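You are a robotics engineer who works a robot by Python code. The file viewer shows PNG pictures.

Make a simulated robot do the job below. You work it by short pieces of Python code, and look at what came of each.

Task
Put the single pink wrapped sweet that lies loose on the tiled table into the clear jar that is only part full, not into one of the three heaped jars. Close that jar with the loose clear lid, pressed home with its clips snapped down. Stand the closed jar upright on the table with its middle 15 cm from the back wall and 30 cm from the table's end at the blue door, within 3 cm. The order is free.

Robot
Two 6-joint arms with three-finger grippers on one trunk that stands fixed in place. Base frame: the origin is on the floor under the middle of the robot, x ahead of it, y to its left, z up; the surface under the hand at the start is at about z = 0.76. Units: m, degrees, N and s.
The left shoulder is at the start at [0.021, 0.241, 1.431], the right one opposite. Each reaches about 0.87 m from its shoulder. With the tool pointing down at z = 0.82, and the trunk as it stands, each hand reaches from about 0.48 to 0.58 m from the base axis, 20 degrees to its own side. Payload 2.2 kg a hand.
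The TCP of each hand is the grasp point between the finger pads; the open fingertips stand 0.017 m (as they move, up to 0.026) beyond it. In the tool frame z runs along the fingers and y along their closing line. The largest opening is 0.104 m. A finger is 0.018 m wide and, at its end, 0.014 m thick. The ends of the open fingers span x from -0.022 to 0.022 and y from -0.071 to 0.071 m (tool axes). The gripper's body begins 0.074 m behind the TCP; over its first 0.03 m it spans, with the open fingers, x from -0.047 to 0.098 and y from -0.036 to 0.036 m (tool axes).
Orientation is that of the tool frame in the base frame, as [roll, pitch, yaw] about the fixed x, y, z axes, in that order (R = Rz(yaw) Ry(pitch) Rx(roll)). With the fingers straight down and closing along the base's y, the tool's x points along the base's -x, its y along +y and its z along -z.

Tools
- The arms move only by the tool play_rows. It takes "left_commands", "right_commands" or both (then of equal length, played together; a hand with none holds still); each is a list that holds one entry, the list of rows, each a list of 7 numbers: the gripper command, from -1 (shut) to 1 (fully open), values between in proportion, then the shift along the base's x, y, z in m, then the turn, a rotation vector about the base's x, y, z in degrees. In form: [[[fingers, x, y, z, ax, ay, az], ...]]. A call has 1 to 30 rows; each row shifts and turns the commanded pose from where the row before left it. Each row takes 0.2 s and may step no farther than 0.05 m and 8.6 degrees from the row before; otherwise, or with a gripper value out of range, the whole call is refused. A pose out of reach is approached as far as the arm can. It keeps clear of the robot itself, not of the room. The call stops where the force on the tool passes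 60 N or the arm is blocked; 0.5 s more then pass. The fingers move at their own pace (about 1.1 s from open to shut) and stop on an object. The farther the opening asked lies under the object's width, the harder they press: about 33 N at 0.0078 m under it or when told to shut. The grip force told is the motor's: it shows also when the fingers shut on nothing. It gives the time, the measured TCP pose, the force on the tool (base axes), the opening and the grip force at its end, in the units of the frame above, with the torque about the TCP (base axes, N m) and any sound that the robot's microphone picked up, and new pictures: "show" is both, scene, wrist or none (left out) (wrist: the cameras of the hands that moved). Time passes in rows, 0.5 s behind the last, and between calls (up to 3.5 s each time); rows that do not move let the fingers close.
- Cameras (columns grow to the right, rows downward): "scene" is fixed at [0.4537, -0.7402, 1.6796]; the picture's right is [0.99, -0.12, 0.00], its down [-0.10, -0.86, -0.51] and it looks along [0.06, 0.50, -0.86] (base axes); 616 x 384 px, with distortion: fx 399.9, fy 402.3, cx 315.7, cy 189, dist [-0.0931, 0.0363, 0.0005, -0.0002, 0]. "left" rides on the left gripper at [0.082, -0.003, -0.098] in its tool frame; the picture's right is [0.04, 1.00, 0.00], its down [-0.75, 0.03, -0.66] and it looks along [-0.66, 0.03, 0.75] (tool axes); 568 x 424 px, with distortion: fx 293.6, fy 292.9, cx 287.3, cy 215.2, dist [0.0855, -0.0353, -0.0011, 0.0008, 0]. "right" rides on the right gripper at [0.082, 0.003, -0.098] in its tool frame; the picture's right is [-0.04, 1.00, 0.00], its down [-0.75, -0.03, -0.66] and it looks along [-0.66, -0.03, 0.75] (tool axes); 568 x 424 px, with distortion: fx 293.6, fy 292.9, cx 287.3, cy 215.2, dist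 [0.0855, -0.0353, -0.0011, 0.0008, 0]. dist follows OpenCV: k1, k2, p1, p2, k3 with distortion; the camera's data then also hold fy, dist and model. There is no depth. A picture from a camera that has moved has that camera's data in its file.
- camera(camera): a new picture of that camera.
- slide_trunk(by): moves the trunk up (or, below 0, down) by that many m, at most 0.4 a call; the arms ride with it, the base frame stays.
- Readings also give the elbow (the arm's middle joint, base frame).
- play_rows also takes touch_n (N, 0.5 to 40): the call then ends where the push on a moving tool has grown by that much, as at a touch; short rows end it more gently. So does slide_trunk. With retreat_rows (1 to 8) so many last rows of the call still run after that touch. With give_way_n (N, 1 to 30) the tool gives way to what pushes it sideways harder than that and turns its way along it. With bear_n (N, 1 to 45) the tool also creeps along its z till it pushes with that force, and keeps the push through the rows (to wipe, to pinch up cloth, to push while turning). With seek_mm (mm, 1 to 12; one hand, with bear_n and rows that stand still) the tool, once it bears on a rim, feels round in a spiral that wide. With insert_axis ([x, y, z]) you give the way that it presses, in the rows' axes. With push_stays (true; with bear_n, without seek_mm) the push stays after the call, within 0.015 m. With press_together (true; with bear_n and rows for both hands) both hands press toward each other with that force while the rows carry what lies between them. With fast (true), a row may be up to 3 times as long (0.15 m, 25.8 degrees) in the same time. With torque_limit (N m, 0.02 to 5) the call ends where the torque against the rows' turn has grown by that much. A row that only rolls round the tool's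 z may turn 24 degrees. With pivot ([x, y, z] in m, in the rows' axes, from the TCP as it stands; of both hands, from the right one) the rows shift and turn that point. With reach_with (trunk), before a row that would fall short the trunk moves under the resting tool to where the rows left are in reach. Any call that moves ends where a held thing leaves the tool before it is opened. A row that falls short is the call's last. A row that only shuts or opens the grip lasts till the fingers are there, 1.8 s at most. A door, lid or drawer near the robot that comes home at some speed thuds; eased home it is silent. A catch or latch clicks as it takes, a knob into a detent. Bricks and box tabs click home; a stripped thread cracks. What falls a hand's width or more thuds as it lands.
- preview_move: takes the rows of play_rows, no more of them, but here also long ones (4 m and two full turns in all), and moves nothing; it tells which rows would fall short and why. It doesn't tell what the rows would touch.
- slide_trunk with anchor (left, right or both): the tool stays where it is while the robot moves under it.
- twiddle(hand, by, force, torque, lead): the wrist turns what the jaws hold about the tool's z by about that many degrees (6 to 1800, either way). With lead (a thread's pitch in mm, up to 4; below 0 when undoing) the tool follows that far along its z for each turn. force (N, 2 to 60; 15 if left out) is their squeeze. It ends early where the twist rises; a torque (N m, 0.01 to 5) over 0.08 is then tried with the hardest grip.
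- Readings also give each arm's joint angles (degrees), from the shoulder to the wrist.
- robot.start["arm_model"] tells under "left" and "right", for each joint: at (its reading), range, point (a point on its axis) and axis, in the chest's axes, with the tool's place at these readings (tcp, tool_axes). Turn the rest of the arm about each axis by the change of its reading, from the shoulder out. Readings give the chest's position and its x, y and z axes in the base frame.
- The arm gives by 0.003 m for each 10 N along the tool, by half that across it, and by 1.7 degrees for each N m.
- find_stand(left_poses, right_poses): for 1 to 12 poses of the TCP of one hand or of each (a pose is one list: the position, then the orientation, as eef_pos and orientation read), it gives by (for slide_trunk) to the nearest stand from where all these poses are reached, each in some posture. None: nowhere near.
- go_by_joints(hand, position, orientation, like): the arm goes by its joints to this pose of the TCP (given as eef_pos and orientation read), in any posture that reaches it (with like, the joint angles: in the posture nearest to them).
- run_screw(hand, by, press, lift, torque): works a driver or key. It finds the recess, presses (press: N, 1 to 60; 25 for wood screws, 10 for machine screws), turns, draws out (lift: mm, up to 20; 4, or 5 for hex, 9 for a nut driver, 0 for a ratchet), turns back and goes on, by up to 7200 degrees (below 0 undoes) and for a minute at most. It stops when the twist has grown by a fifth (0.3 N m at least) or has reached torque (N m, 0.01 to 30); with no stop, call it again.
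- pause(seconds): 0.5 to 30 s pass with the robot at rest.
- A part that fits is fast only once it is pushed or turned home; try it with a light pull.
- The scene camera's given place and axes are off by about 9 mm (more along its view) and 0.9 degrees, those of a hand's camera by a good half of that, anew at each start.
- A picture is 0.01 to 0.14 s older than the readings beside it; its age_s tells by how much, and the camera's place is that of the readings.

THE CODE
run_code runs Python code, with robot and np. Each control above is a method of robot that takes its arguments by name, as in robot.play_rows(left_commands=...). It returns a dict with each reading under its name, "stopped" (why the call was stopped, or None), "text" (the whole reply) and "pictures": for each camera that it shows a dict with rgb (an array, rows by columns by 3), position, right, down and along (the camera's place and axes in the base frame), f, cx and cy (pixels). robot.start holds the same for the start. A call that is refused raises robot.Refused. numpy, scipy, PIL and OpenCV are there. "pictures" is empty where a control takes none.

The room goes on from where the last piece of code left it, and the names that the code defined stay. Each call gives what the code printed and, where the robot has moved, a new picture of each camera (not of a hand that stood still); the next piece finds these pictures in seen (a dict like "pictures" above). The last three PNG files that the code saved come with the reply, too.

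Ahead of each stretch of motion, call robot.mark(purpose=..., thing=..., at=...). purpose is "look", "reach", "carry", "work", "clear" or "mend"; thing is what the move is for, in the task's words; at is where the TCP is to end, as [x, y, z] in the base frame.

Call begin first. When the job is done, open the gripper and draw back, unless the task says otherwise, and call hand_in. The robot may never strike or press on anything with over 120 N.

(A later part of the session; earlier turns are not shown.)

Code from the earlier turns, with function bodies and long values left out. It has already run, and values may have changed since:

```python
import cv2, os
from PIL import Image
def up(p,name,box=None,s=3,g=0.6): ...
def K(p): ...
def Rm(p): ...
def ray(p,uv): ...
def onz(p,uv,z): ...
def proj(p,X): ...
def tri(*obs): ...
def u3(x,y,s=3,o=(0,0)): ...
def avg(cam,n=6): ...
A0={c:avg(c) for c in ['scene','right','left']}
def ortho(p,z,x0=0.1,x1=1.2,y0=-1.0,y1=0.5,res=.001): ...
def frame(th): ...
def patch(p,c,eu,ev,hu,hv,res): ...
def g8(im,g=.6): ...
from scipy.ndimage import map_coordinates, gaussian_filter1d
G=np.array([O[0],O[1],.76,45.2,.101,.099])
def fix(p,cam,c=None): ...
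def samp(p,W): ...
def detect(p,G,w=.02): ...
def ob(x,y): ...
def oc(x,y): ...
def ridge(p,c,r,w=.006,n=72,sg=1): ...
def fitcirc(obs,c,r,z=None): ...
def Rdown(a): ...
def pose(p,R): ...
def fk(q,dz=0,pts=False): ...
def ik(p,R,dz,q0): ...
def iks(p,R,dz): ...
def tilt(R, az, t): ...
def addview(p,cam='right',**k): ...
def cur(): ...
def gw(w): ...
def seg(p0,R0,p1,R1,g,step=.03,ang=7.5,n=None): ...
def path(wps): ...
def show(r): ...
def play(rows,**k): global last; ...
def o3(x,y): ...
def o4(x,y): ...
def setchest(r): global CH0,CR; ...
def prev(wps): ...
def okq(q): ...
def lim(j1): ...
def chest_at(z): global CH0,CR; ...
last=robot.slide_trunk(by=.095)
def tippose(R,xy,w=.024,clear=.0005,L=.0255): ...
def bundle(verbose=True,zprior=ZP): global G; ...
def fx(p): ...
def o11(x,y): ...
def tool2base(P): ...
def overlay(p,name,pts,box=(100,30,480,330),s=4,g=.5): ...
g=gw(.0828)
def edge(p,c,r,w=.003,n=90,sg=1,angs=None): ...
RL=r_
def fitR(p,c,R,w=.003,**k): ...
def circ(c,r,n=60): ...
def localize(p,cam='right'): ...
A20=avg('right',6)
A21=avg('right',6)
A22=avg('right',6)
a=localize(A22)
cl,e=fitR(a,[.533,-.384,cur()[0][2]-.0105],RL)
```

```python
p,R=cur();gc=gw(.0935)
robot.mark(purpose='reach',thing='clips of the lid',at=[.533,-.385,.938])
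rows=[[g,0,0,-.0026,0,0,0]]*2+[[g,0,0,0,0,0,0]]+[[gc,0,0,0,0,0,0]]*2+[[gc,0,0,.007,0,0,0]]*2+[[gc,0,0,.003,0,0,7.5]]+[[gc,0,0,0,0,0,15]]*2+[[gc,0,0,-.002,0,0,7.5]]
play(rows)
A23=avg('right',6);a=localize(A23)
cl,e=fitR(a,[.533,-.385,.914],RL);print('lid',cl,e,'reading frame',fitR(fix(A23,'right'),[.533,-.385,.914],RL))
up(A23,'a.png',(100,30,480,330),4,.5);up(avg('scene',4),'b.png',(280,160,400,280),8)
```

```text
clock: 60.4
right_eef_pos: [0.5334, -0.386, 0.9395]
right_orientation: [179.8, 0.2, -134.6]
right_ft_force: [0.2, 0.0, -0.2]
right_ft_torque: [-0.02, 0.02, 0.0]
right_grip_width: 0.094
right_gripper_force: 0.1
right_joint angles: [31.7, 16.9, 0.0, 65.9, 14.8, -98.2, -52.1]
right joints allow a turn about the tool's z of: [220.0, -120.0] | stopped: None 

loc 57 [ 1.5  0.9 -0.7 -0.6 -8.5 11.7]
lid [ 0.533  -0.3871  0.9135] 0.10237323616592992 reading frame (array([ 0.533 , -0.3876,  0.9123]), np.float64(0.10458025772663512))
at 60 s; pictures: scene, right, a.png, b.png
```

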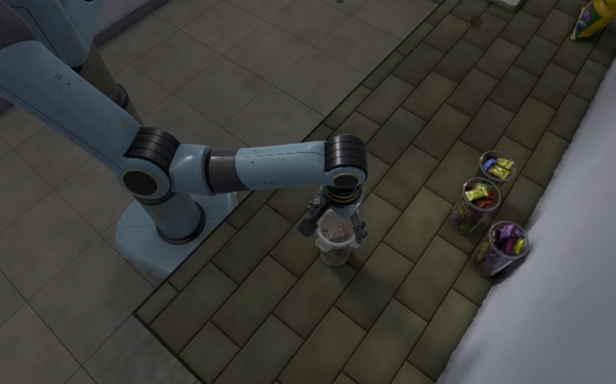

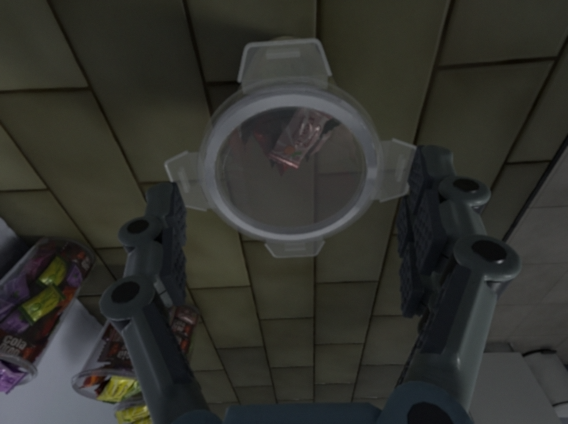

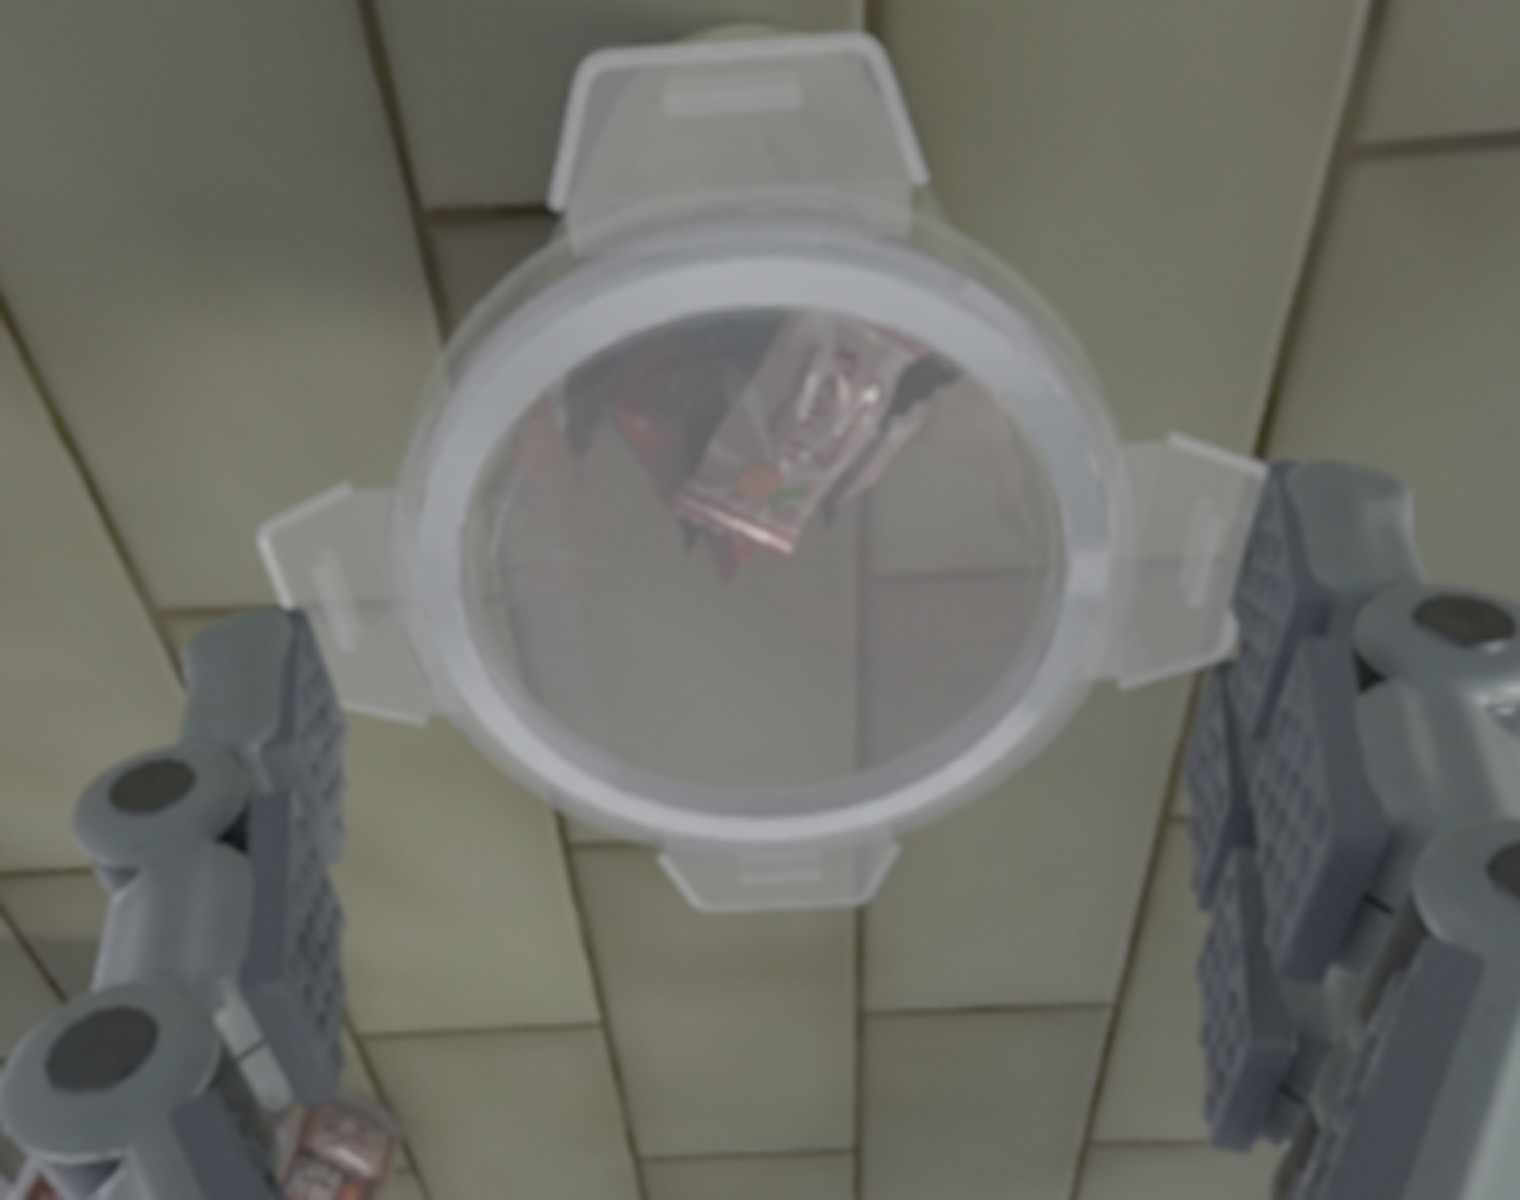

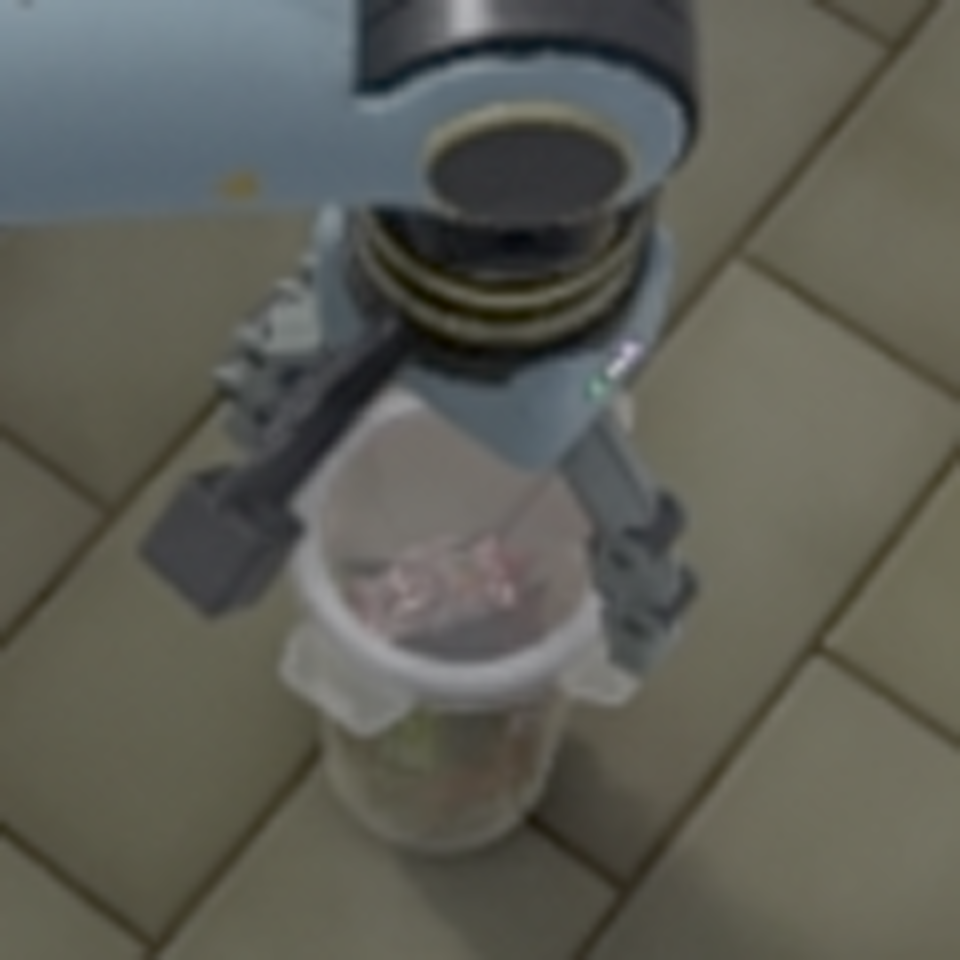

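```python
robot.mark(purpose='work',thing='clips of the lid',at=[.533,-.3875,.920])
play([[gc,-.0002,-.0007,-.003,0,0,-.2]]*2+[[gc,0,0,-.0015,0,0,0]]*9,touch_n=20)
A24=avg('right',6);up(A24,'a.png',(100,30,480,330),4,.5);up(avg('scene',4),'b.png',(280,160,400,280),8)
```

```text
clock: 62.9
right_eef_pos: [0.5341, -0.3872, 0.9205]
right_orientation: [179.7, 0.1, -135.4]
right_ft_force: [0.0, 0.9, 1.8]
right_ft_torque: [0.01, -0.01, 0.02]
right_grip_width: 0.0941
right_gripper_force: 1.5
right_joint angles: [31.7, 16.5, 0.0, 62.5, 14.4, -94.9, -52.1]
right joints allow a turn about the tool's z of: [220.0, -120.0] | stopped: None
at 63 s; pictures: scene, right, a.png, b.png
```

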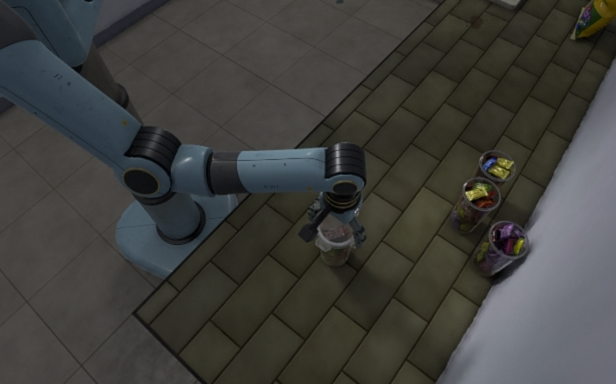

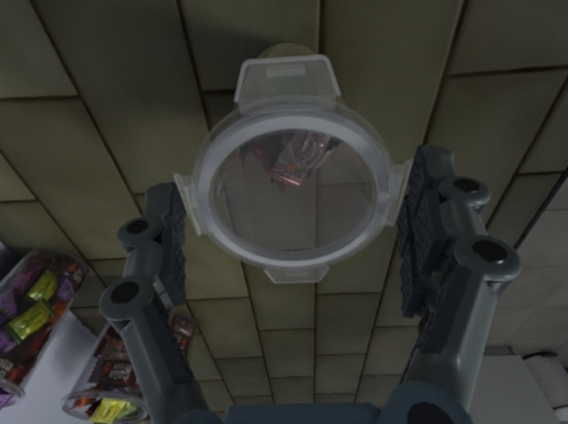

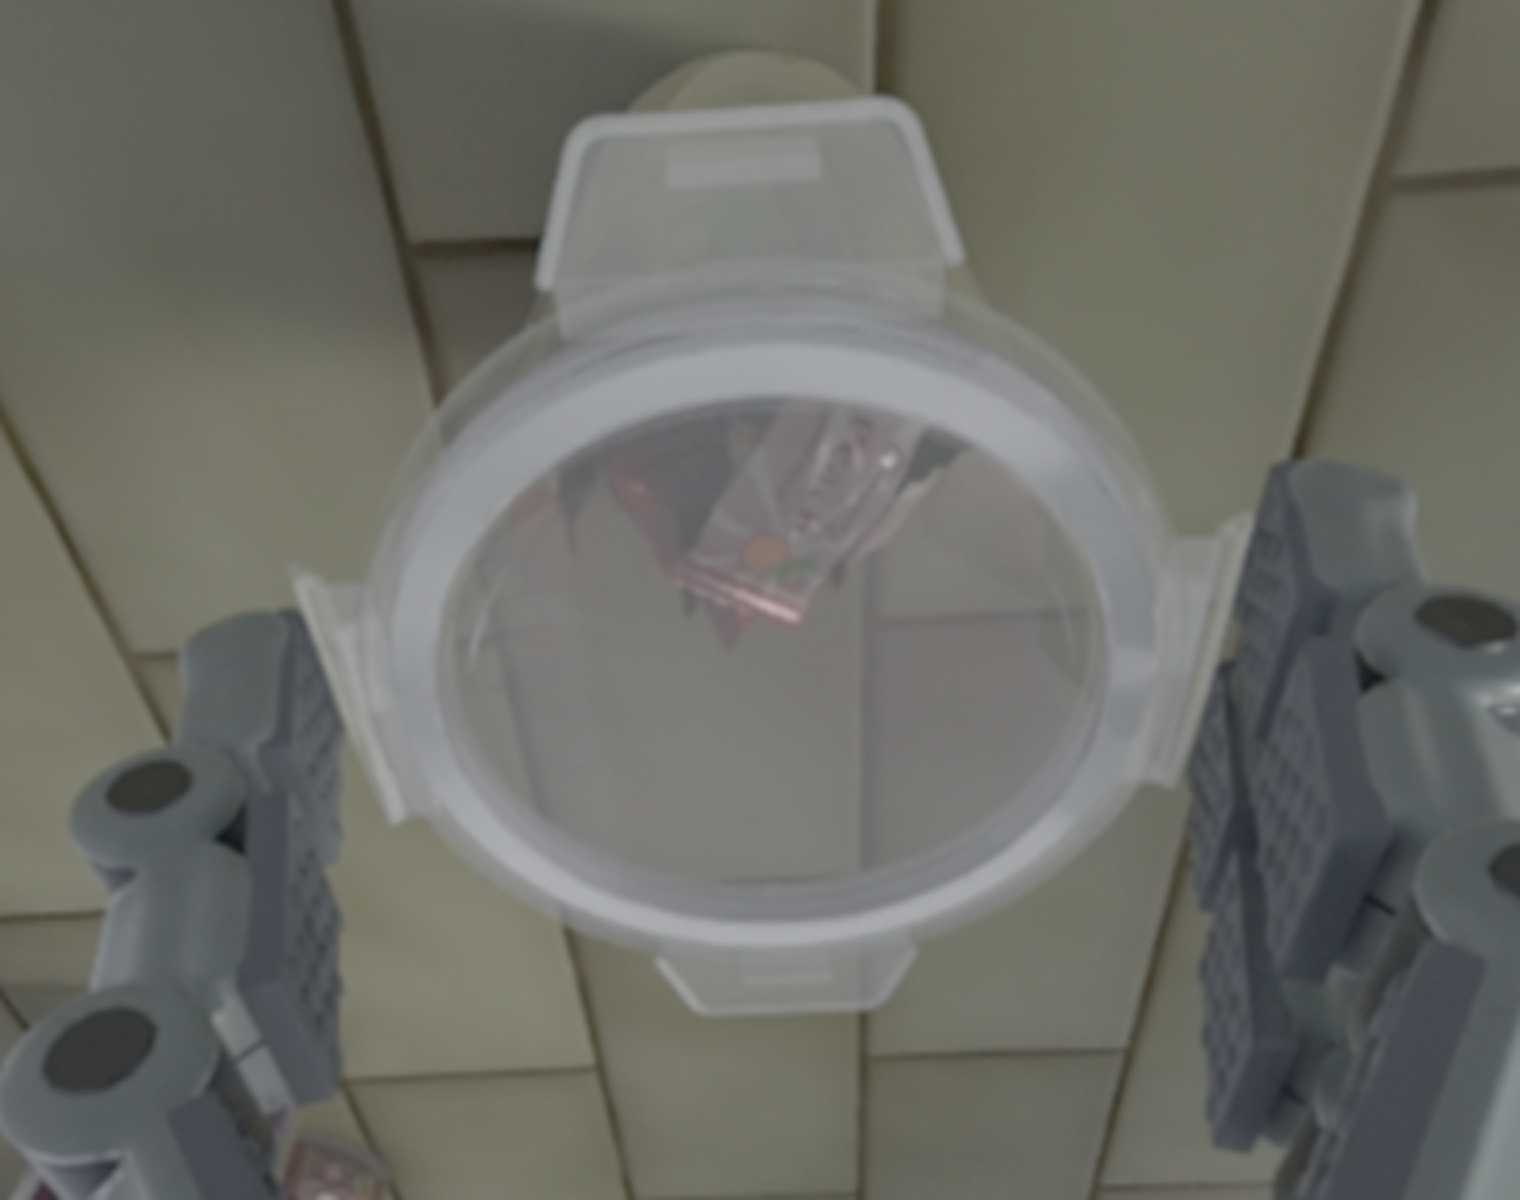

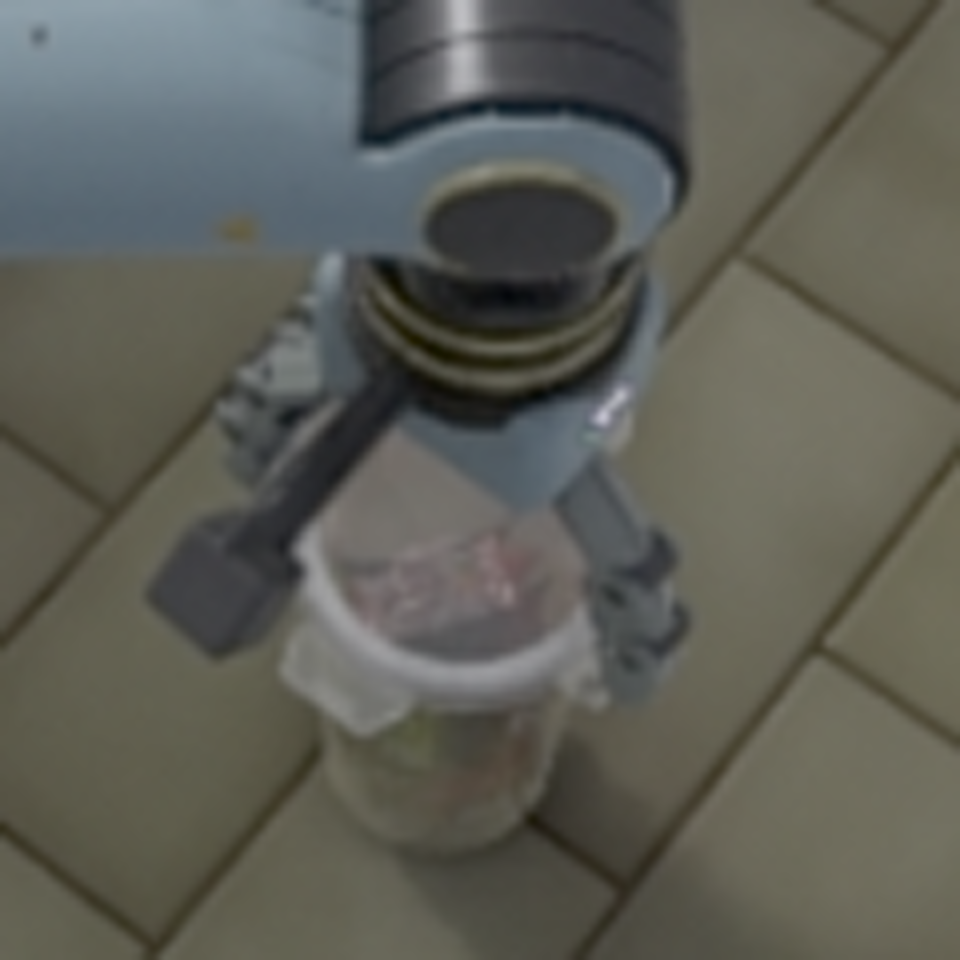

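```python
play([[gw(.0902),0,0,0,0,0,0]]+[[gw(.0855),0,0,0,0,0,0]]*3)
A25=avg('right',6);up(A25,'a.png',(100,30,480,330),4,.5);up(avg('scene',4),'b.png',(280,160,400,280),8)
```

```text
clock: 64.4
right_eef_pos: [0.5341, -0.3873, 0.9199]
right_orientation: [179.6, 0.0, -135.4]
right_ft_force: [-0.2, 0.5, -0.5]
right_mean force: [-0.25, -0.07, 0.67]
right_ft_torque: [0.02, 0.0, -0.02]
right_grip_width: 0.0915
right_gripper_force: 19.0
right_joint angles: [31.8, 16.5, 0.0, 62.3, 14.3, -94.8, -52.1]
right joints allow a turn about the tool's z of: [220.0, -120.0]
heard: click, click | stopped: None
at 64 s; pictures: scene, a.png, b.png
```

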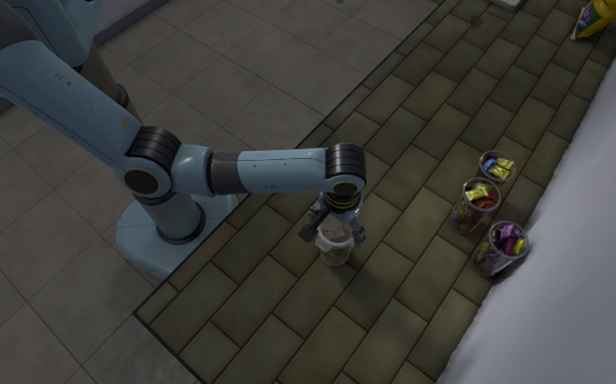

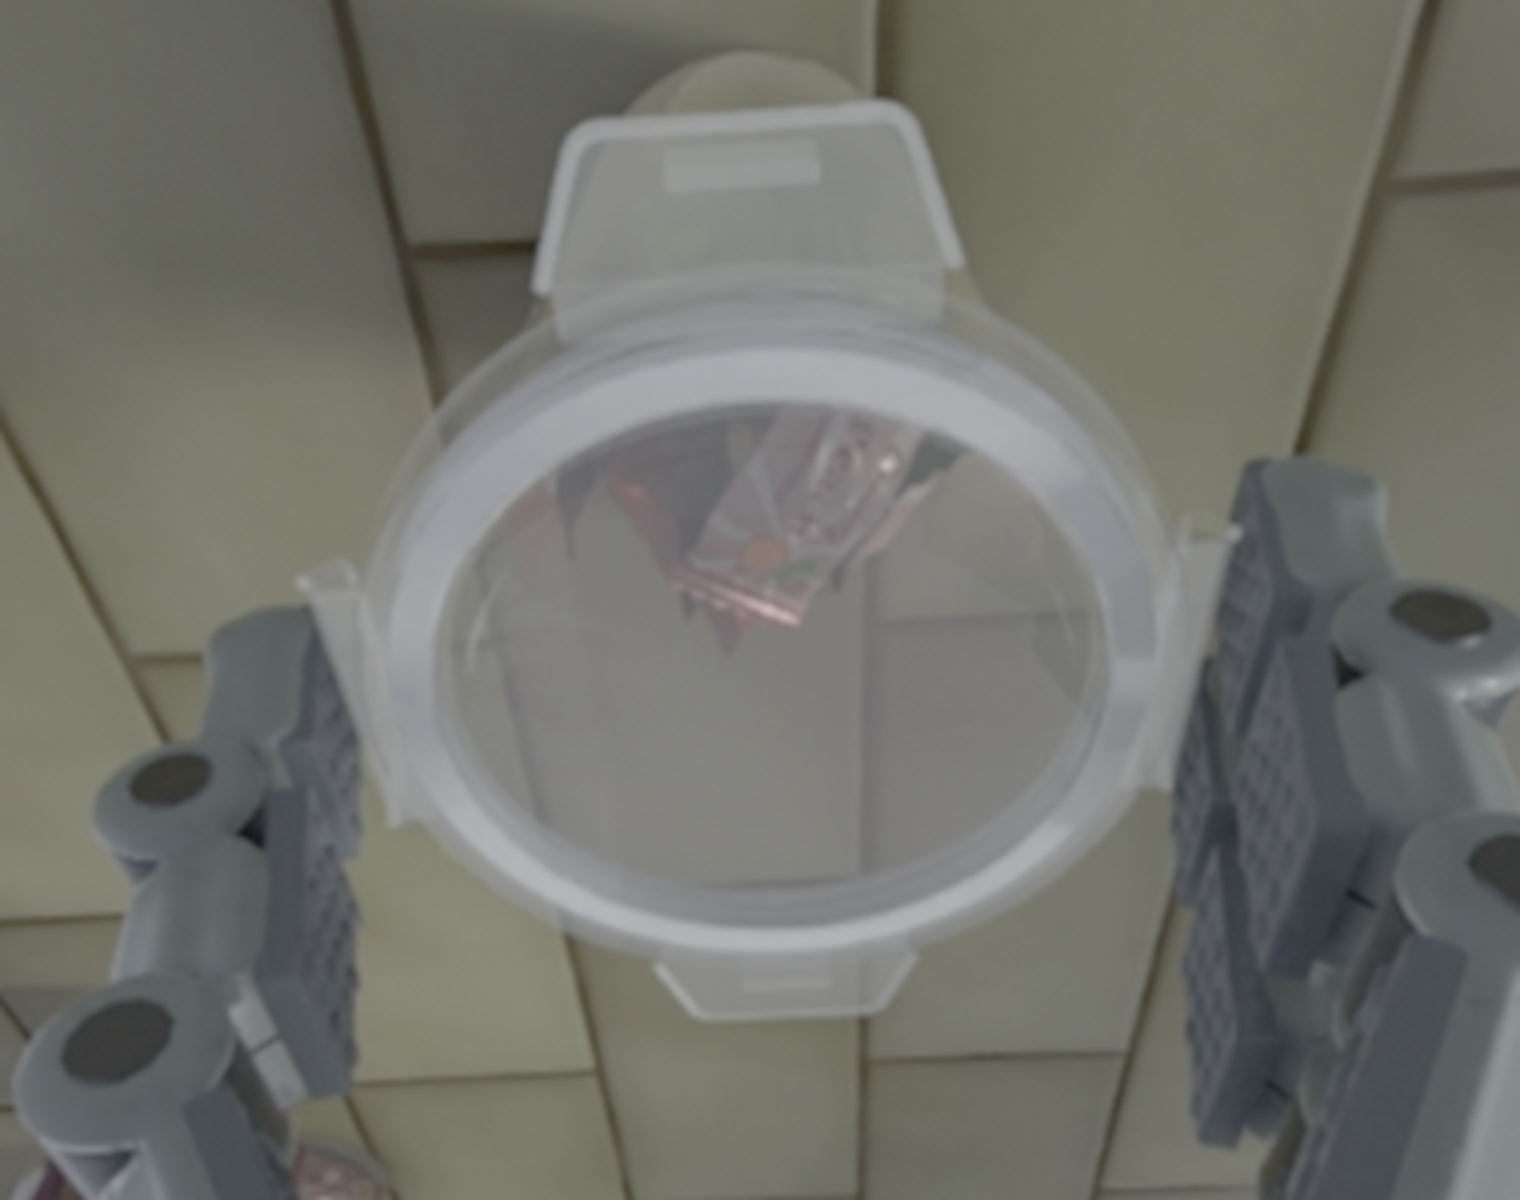

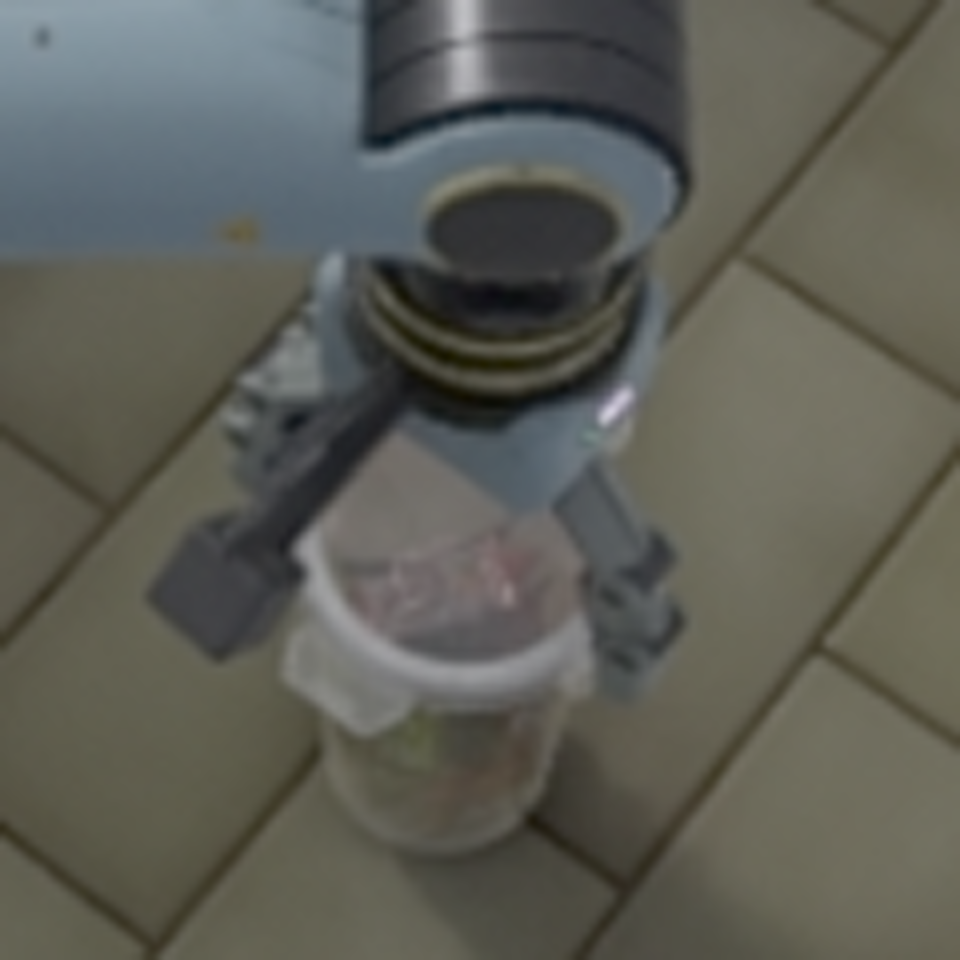

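```python
robot.mark(purpose='reach',thing='clips of the lid',at=[.533,-.3875,.939])
gc=gw(.0942)
rows=[[gc,0,0,0,0,0,0]]*2+[[gc,0,0,.0075,0,0,0]]*2+[[gc,0,0,.006,0,0,-4]]+[[gc,0,0,0,0,0,-19.5]]*4+[[gc,0,0,-.002,0,0,-8]]
play(rows)
A26=avg('right',6)
print('reading frame',fitR(fix(A26,'right'),[.533,-.387,.913],RL))
up(A26,'a.png',(100,30,480,330),4,.5);up(avg('scene',4),'b.png',(280,160,400,280),8)
```

```text
clock: 66.8
right_eef_pos: [0.5336, -0.3858, 0.9393]
right_orientation: [-179.9, 0.2, 134.6]
right_ft_force: [0.0, -0.3, 0.4]
right_ft_torque: [-0.02, 0.04, -0.01]
right_grip_width: 0.0944
right_gripper_force: 0.0
right_joint angles: [31.7, 16.8, 0.0, 66.0, 14.3, -98.0, 38.5]
right joints allow a turn about the tool's z of: [130.0, -210.0] | stopped: None 

reading frame (array([ 0.5325, -0.3862,  0.9115]), np.float64(0.09942602266204206))
at 67 s; pictures: scene, right, a.png, b.png
```

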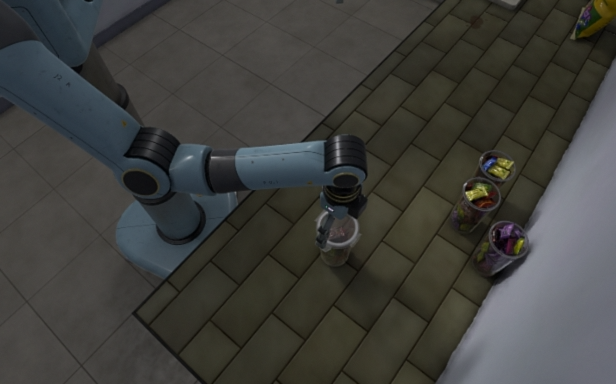

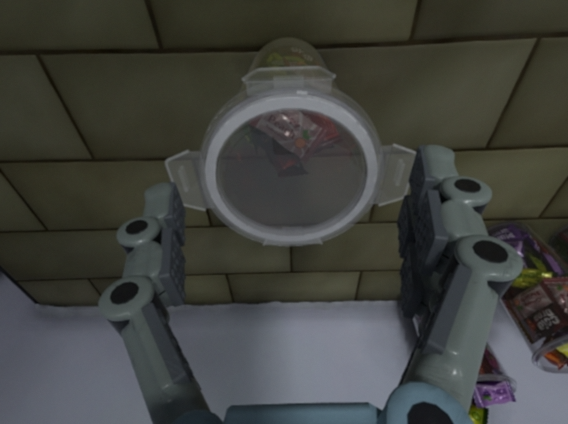

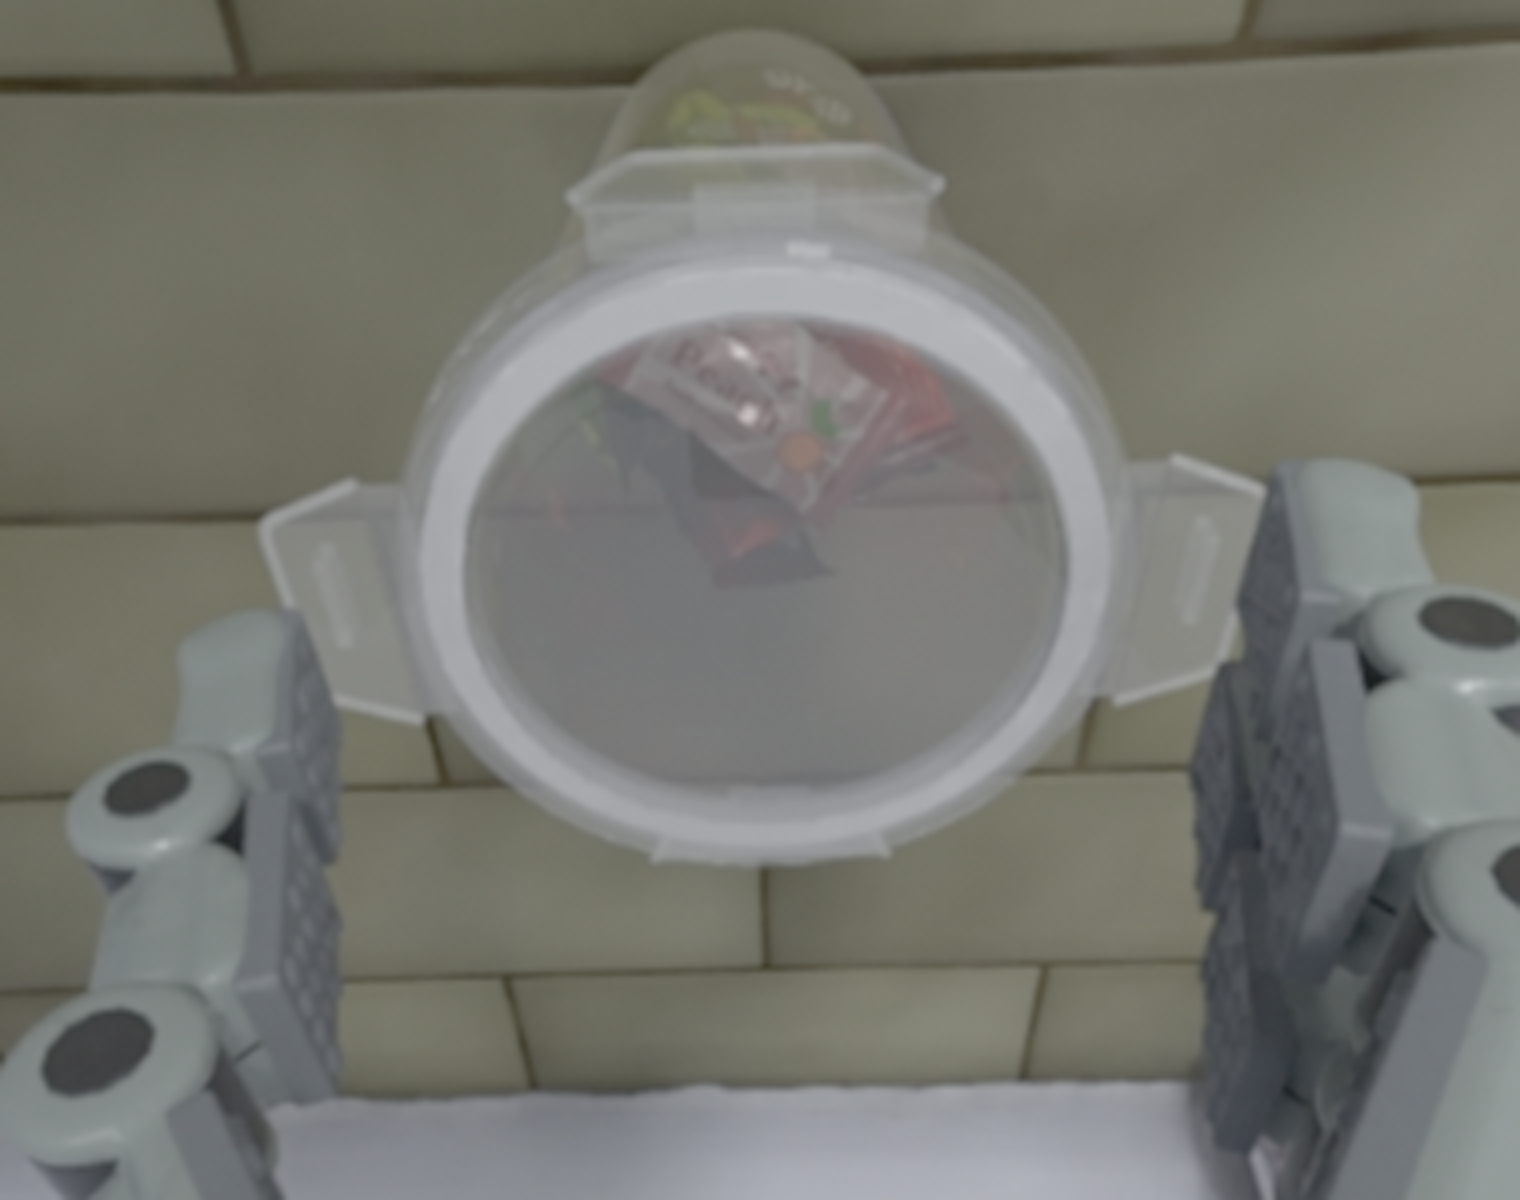

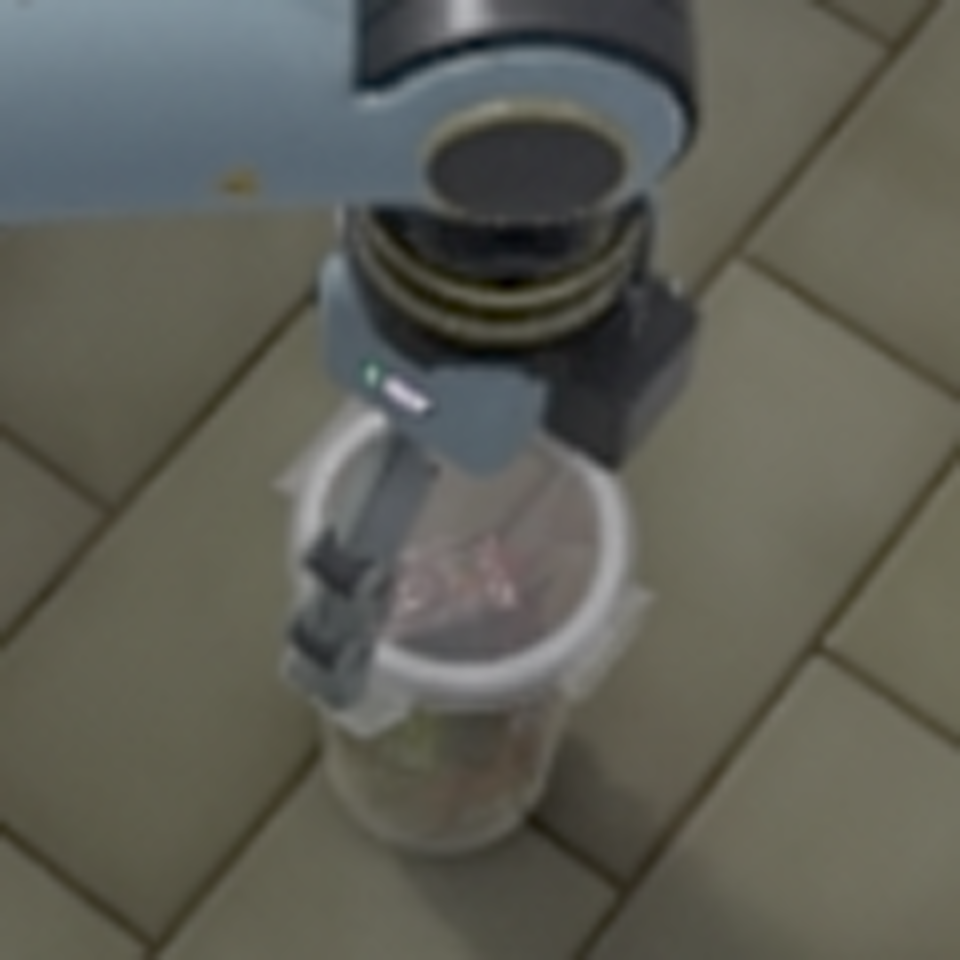

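```python
robot.mark(purpose='work',thing='clips of the lid',at=[.533,-.3865,.920])
play([[gc,-.0004,-.0002,-.003,0,0,-.2]]*2+[[gc,0,0,-.0015,0,0,0]]*9,touch_n=20)
if last['stopped'] is None: play([[gw(.0902),0,0,0,0,0,0]]+[[gw(.0855),0,0,0,0,0,0]]*3)
A27=avg('right',6);up(A27,'a.png',(100,30,480,330),4,.5);up(avg('scene',4),'b.png',(280,160,400,280),8)
print(last['chest position'])
```

```text
clock: 69.3
right_eef_pos: [0.5323, -0.3864, 0.9207]
right_orientation: [179.7, 0.5, 134.2]
right_ft_force: [0.9, 0.8, 1.0]
right_ft_torque: [-0.01, -0.02, 0.0]
right_grip_width: 0.0948
right_gripper_force: 1.4
right_joint angles: [31.0, 16.5, 0.0, 63.7, 14.1, -94.7, 38.6]
right joints allow a turn about the tool's z of: [130.0, -210.0] | stopped: None 

clock: 70.8
right_eef_pos: [0.5324, -0.3869, 0.9202]
right_orientation: [179.9, 0.1, 134.3]
right_ft_force: [0.8, 1.8, 1.6]
right_mean force: [0.6, 0.38, 1.02]
right_ft_torque: [0.04, -0.04, -0.01]
right_grip_width: 0.0921
right_gripper_force: 20.9
right_joint angles: [31.3, 16.5, 0.0, 63.0, 14.2, -94.8, 38.4]
right joints allow a turn about the tool's z of: [130.0, -210.0]
heard: click, click | stopped: None 

[0.0023, 0.0005, 1.4006]
at 71 s; pictures: scene, right, a.png, b.png
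```

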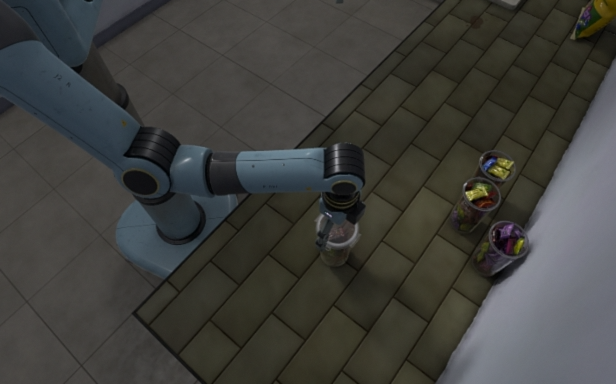

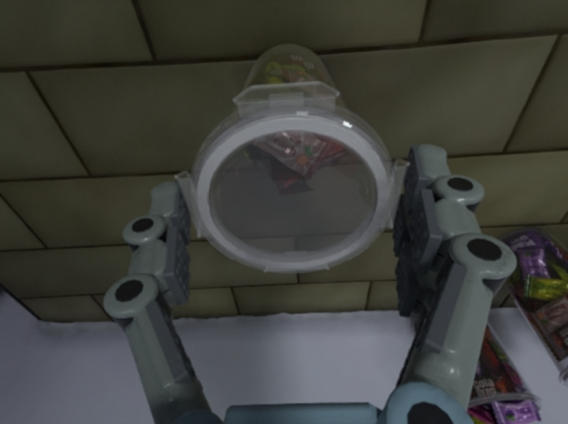

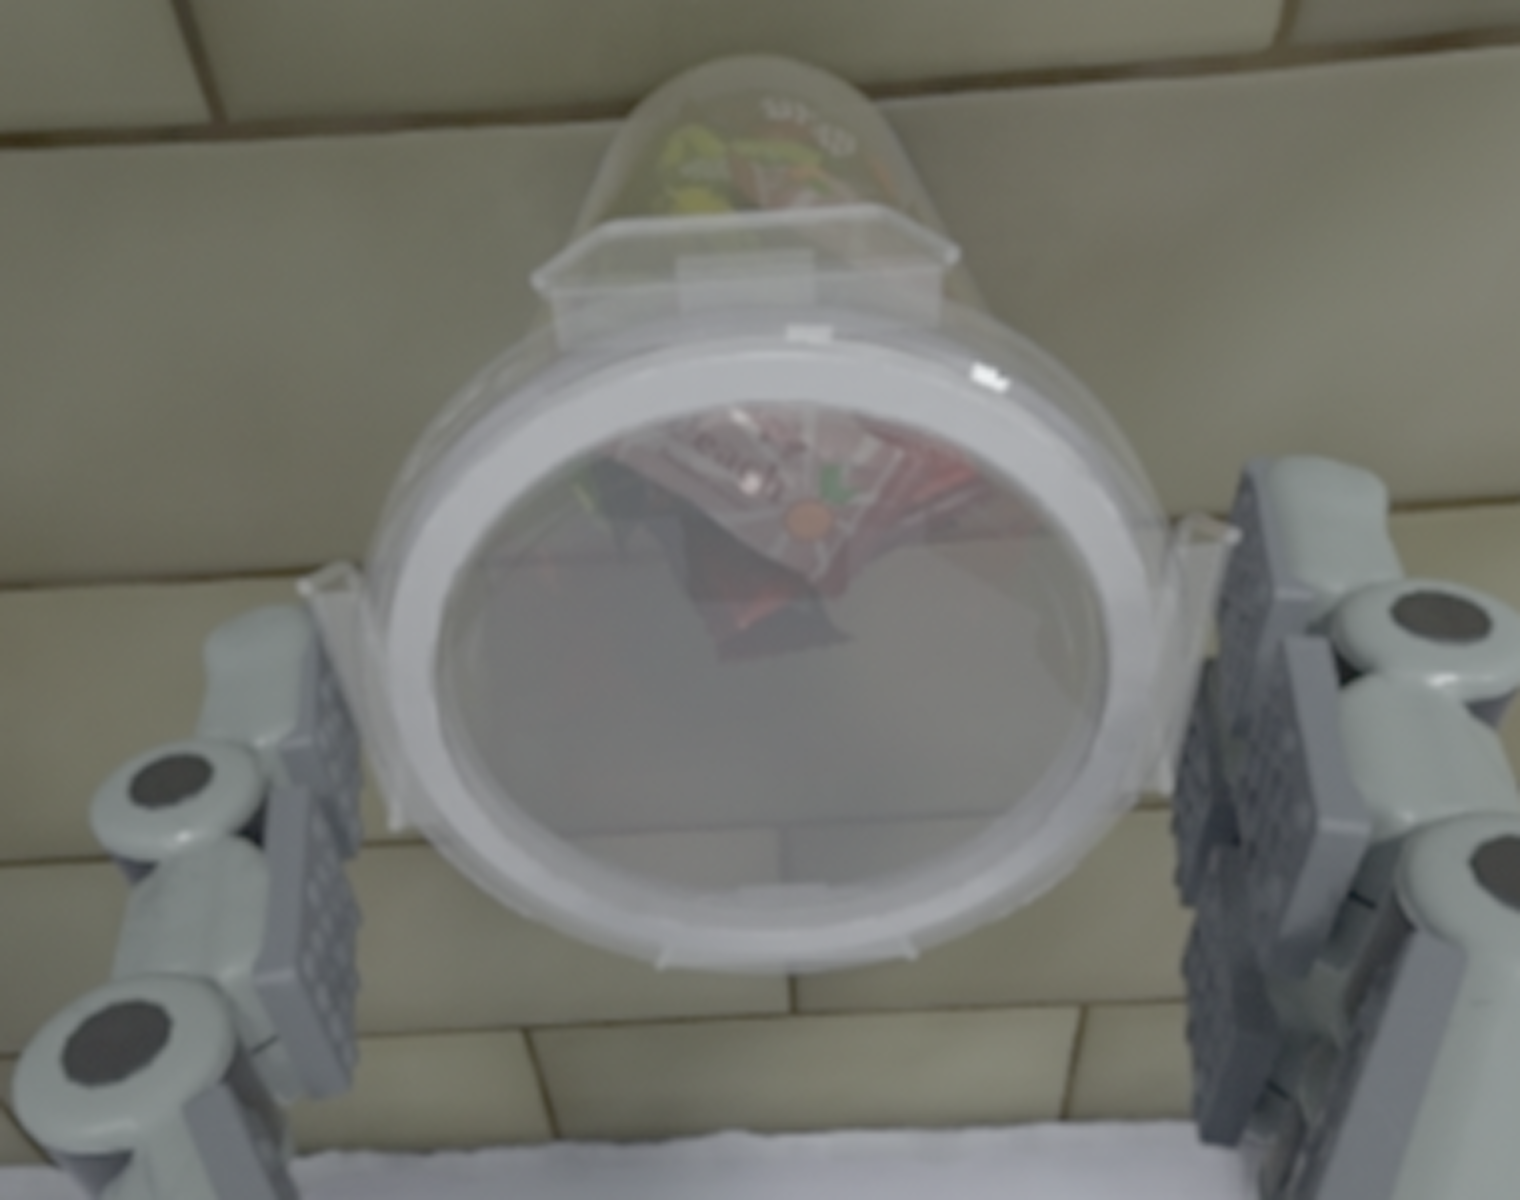

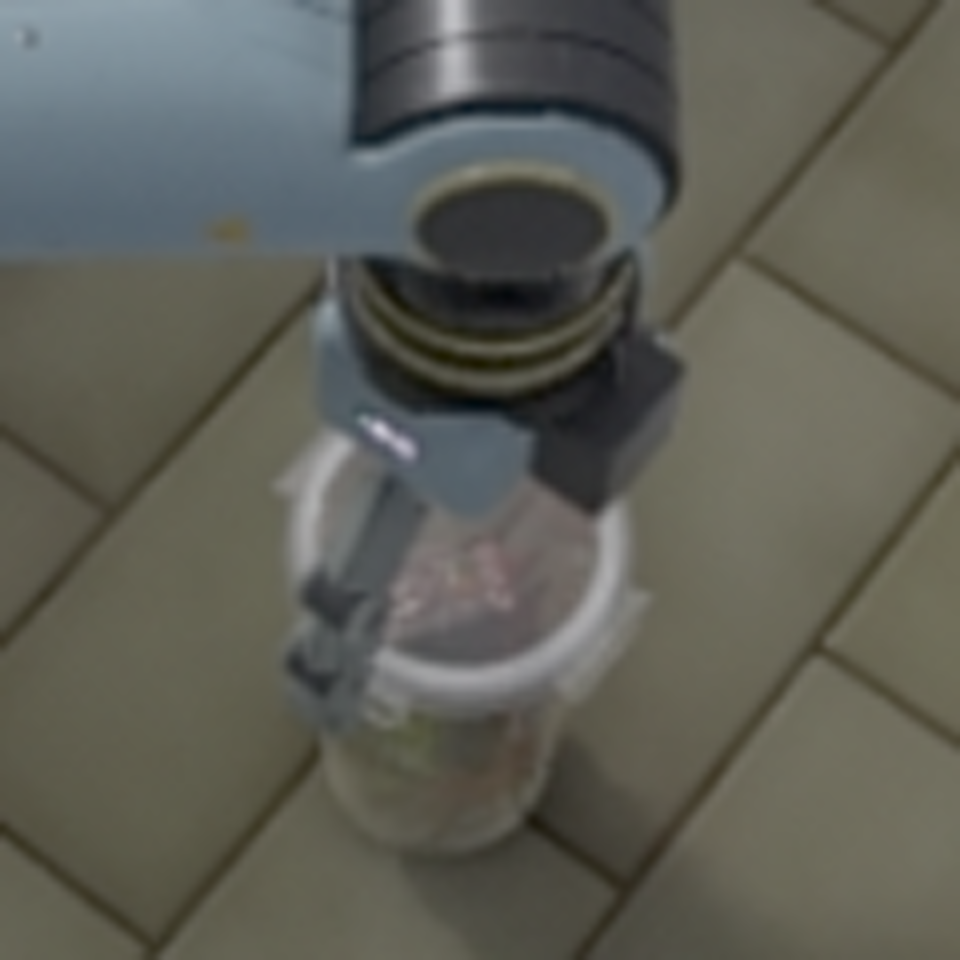

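```python
setchest(last);eu,ev=frame(G[3]);ZT=G[2]
a26=localize(A26)
def cross(p,c,d,w=.04):
    s=np.arange(-w,w,.0005);v=samp(p,c+s[:,None]*d)[:,2]
    if np.isnan(v).any(): return np.nan
    return round(float((c+s[gaussian_filter1d(v,2,order=1).argmax()]*d)@-d),4)
for n,p in (('scene',fx(A0['scene'])),('r0',fx(A0['right'])),('r26',a26)):
    print(n,'wall v',[cross(p,u*eu-.99*ev+[0,0,ZT],-ev) for u in (-.28,-.2,-.1,-.05,0,.05,.1,.2,.5,.7,.9)])
    print(n,'end u',[cross(p,-.30*eu+v*ev+[0,0,ZT],-eu,.02) for v in (-.42,-.5,-.58,-.8,-.9,-.95)])
TG=(-.002*eu-.846*ev)[:2];print(TG)
for t in (20,25,30,35):
    R=tilt(Rdown(-35),-35,t);p=np.r_[TG,.908]-R.apply([0,0,.007])
    print(t,p,ik(p,R,0,[40,30,0,40,15,-60,10]),robot.find_stand(right_poses=[pose(p,R)])['text'])
```

```text
loc 28 [  1.1   2.   -0.9  -2.7   4.7 -12.5]
scene wall v [nan, nan, nan, nan, nan, -0.9945, -0.995, -0.995, -0.9955, -0.9945, -0.996]
scene end u [-0.3045, -0.305, -0.305, nan, nan, nan]
r0 wall v [-0.983, -0.9925, -0.9945, -1.0135, -0.9945, -0.996, -0.9965, -0.995, -0.9875, -1.027, -0.9975]
r0 end u [nan, nan, nan, -0.3065, -0.305, -0.305]
r26 wall v [-0.9885, -0.9595, -0.9985, -0.999, -0.9955, -0.9985, -0.9995, -0.9975, nan, nan, nan]
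r26 end u [nan, nan, nan, nan, nan, -0.3105]
[ 0.5982 -0.5982]
20 [ 0.5963 -0.5968  0.9146] (array([ 55.2499,  28.1706,   0.    ,  10.5404,  14.4139, -49.0091,   6.5541]), np.float64(4.392655417185664)) by: -0.4
25 [ 0.5958 -0.5965  0.9143] (array([ 44.9492,  28.4892,   0.    ,  27.4172,  15.5165, -52.0136,  11.3707]), np.float64(0.0024833634901166184)) by: -0.4
30 [ 0.5954 -0.5962  0.9141] (array([ 38.0969,  28.7316,   0.    ,  37.4271,  14.8808, -50.5944,  15.5713]), np.float64(4.710277376051325e-13)) by: -0.4
35 [ 0.5949 -0.5959  0.9137] (array([ 33.2704,  28.7471,   0.    ,  43.5583,  12.9992, -47.3067,  19.4149]), np.float64(4.710277376051325e-13)) by: -0.3
at 71 s; pictures: scene
```

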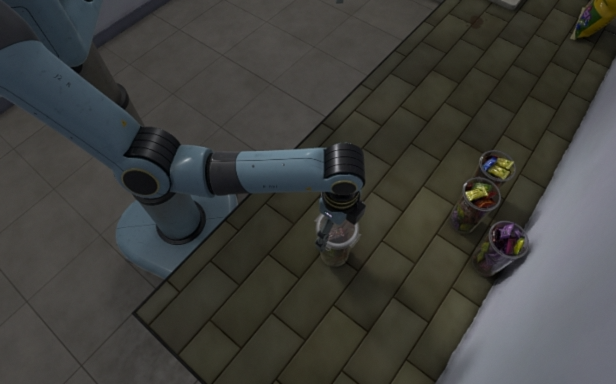

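```python
TG=(-.003*eu-.847*ev)[:2];print(TG)
JC=np.array([.5324,-.3868,.9095])
for t in (25,28,30,35):
    R0=tilt(Rdown(-45.5),-45.5,t);p0=JC-R0.apply([0,0,.007])
    R1=tilt(Rdown(-35),-35,t);p1=np.r_[TG,JC[2]]-R1.apply([0,0,.007])
    W=[(p0,R0,1),(p0+[0,0,.02],R0,1),(p1+[0,0,.02],R1,1),(p1-[0,0,.004],R1,1,.005)]
    print(t,p0,p1,prev(W))
```

```text
[ 0.5982 -0.5996]
25 [ 0.5303 -0.3847  0.9158] [ 0.5958 -0.5979  0.9158] every row is in reach
28 [ 0.5301 -0.3845  0.9157] [ 0.5955 -0.5977  0.9157] every row is in reach
30 [ 0.5299 -0.3843  0.9156] [ 0.5954 -0.5976  0.9156] every row is in reach
35 [ 0.5296 -0.3839  0.9152] [ 0.5949 -0.5973  0.9152] every row is in reach
at 71 s; pictures: scene
```

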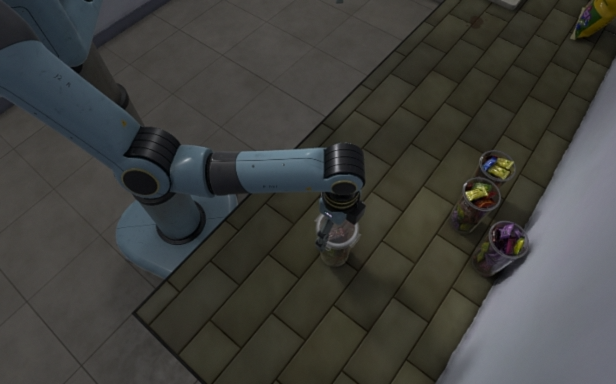

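```python
t=26
R0=tilt(Rdown(-45.5),-45.5,t);p0=JC-R0.apply([0,0,.008])
robot.mark(purpose='reach',thing='closed jar',at=[float(v) for v in p0])
rows=[[1,0,0,0,0,0,0]]*2+path([(p0,R0,1,.01,5.3)])
play(rows)
A28=avg('right',4);up(A28,'a.png',(100,30,480,330),4,.5);up(avg('scene',4),'b.png',(260,160,400,280),8);print(p0)
```

```text
clock: 73.6
right_eef_pos: [0.5314, -0.3851, 0.9145]
right_orientation: [180.0, 26.1, 134.6]
right_ft_force: [-0.4, 0.7, -0.1]
right_ft_torque: [0.0, 0.01, 0.01]
right_grip_width: 0.1039
right_gripper_force: 0.1
right_joint angles: [17.0, 10.8, 0.0, 82.2, -7.6, -80.1, 44.1]
right joints allow a turn about the tool's z of: [120.0, -210.0] | stopped: None 

[ 0.5299 -0.3843  0.9167]
at 74 s; pictures: scene, right, a.png, b.png
```

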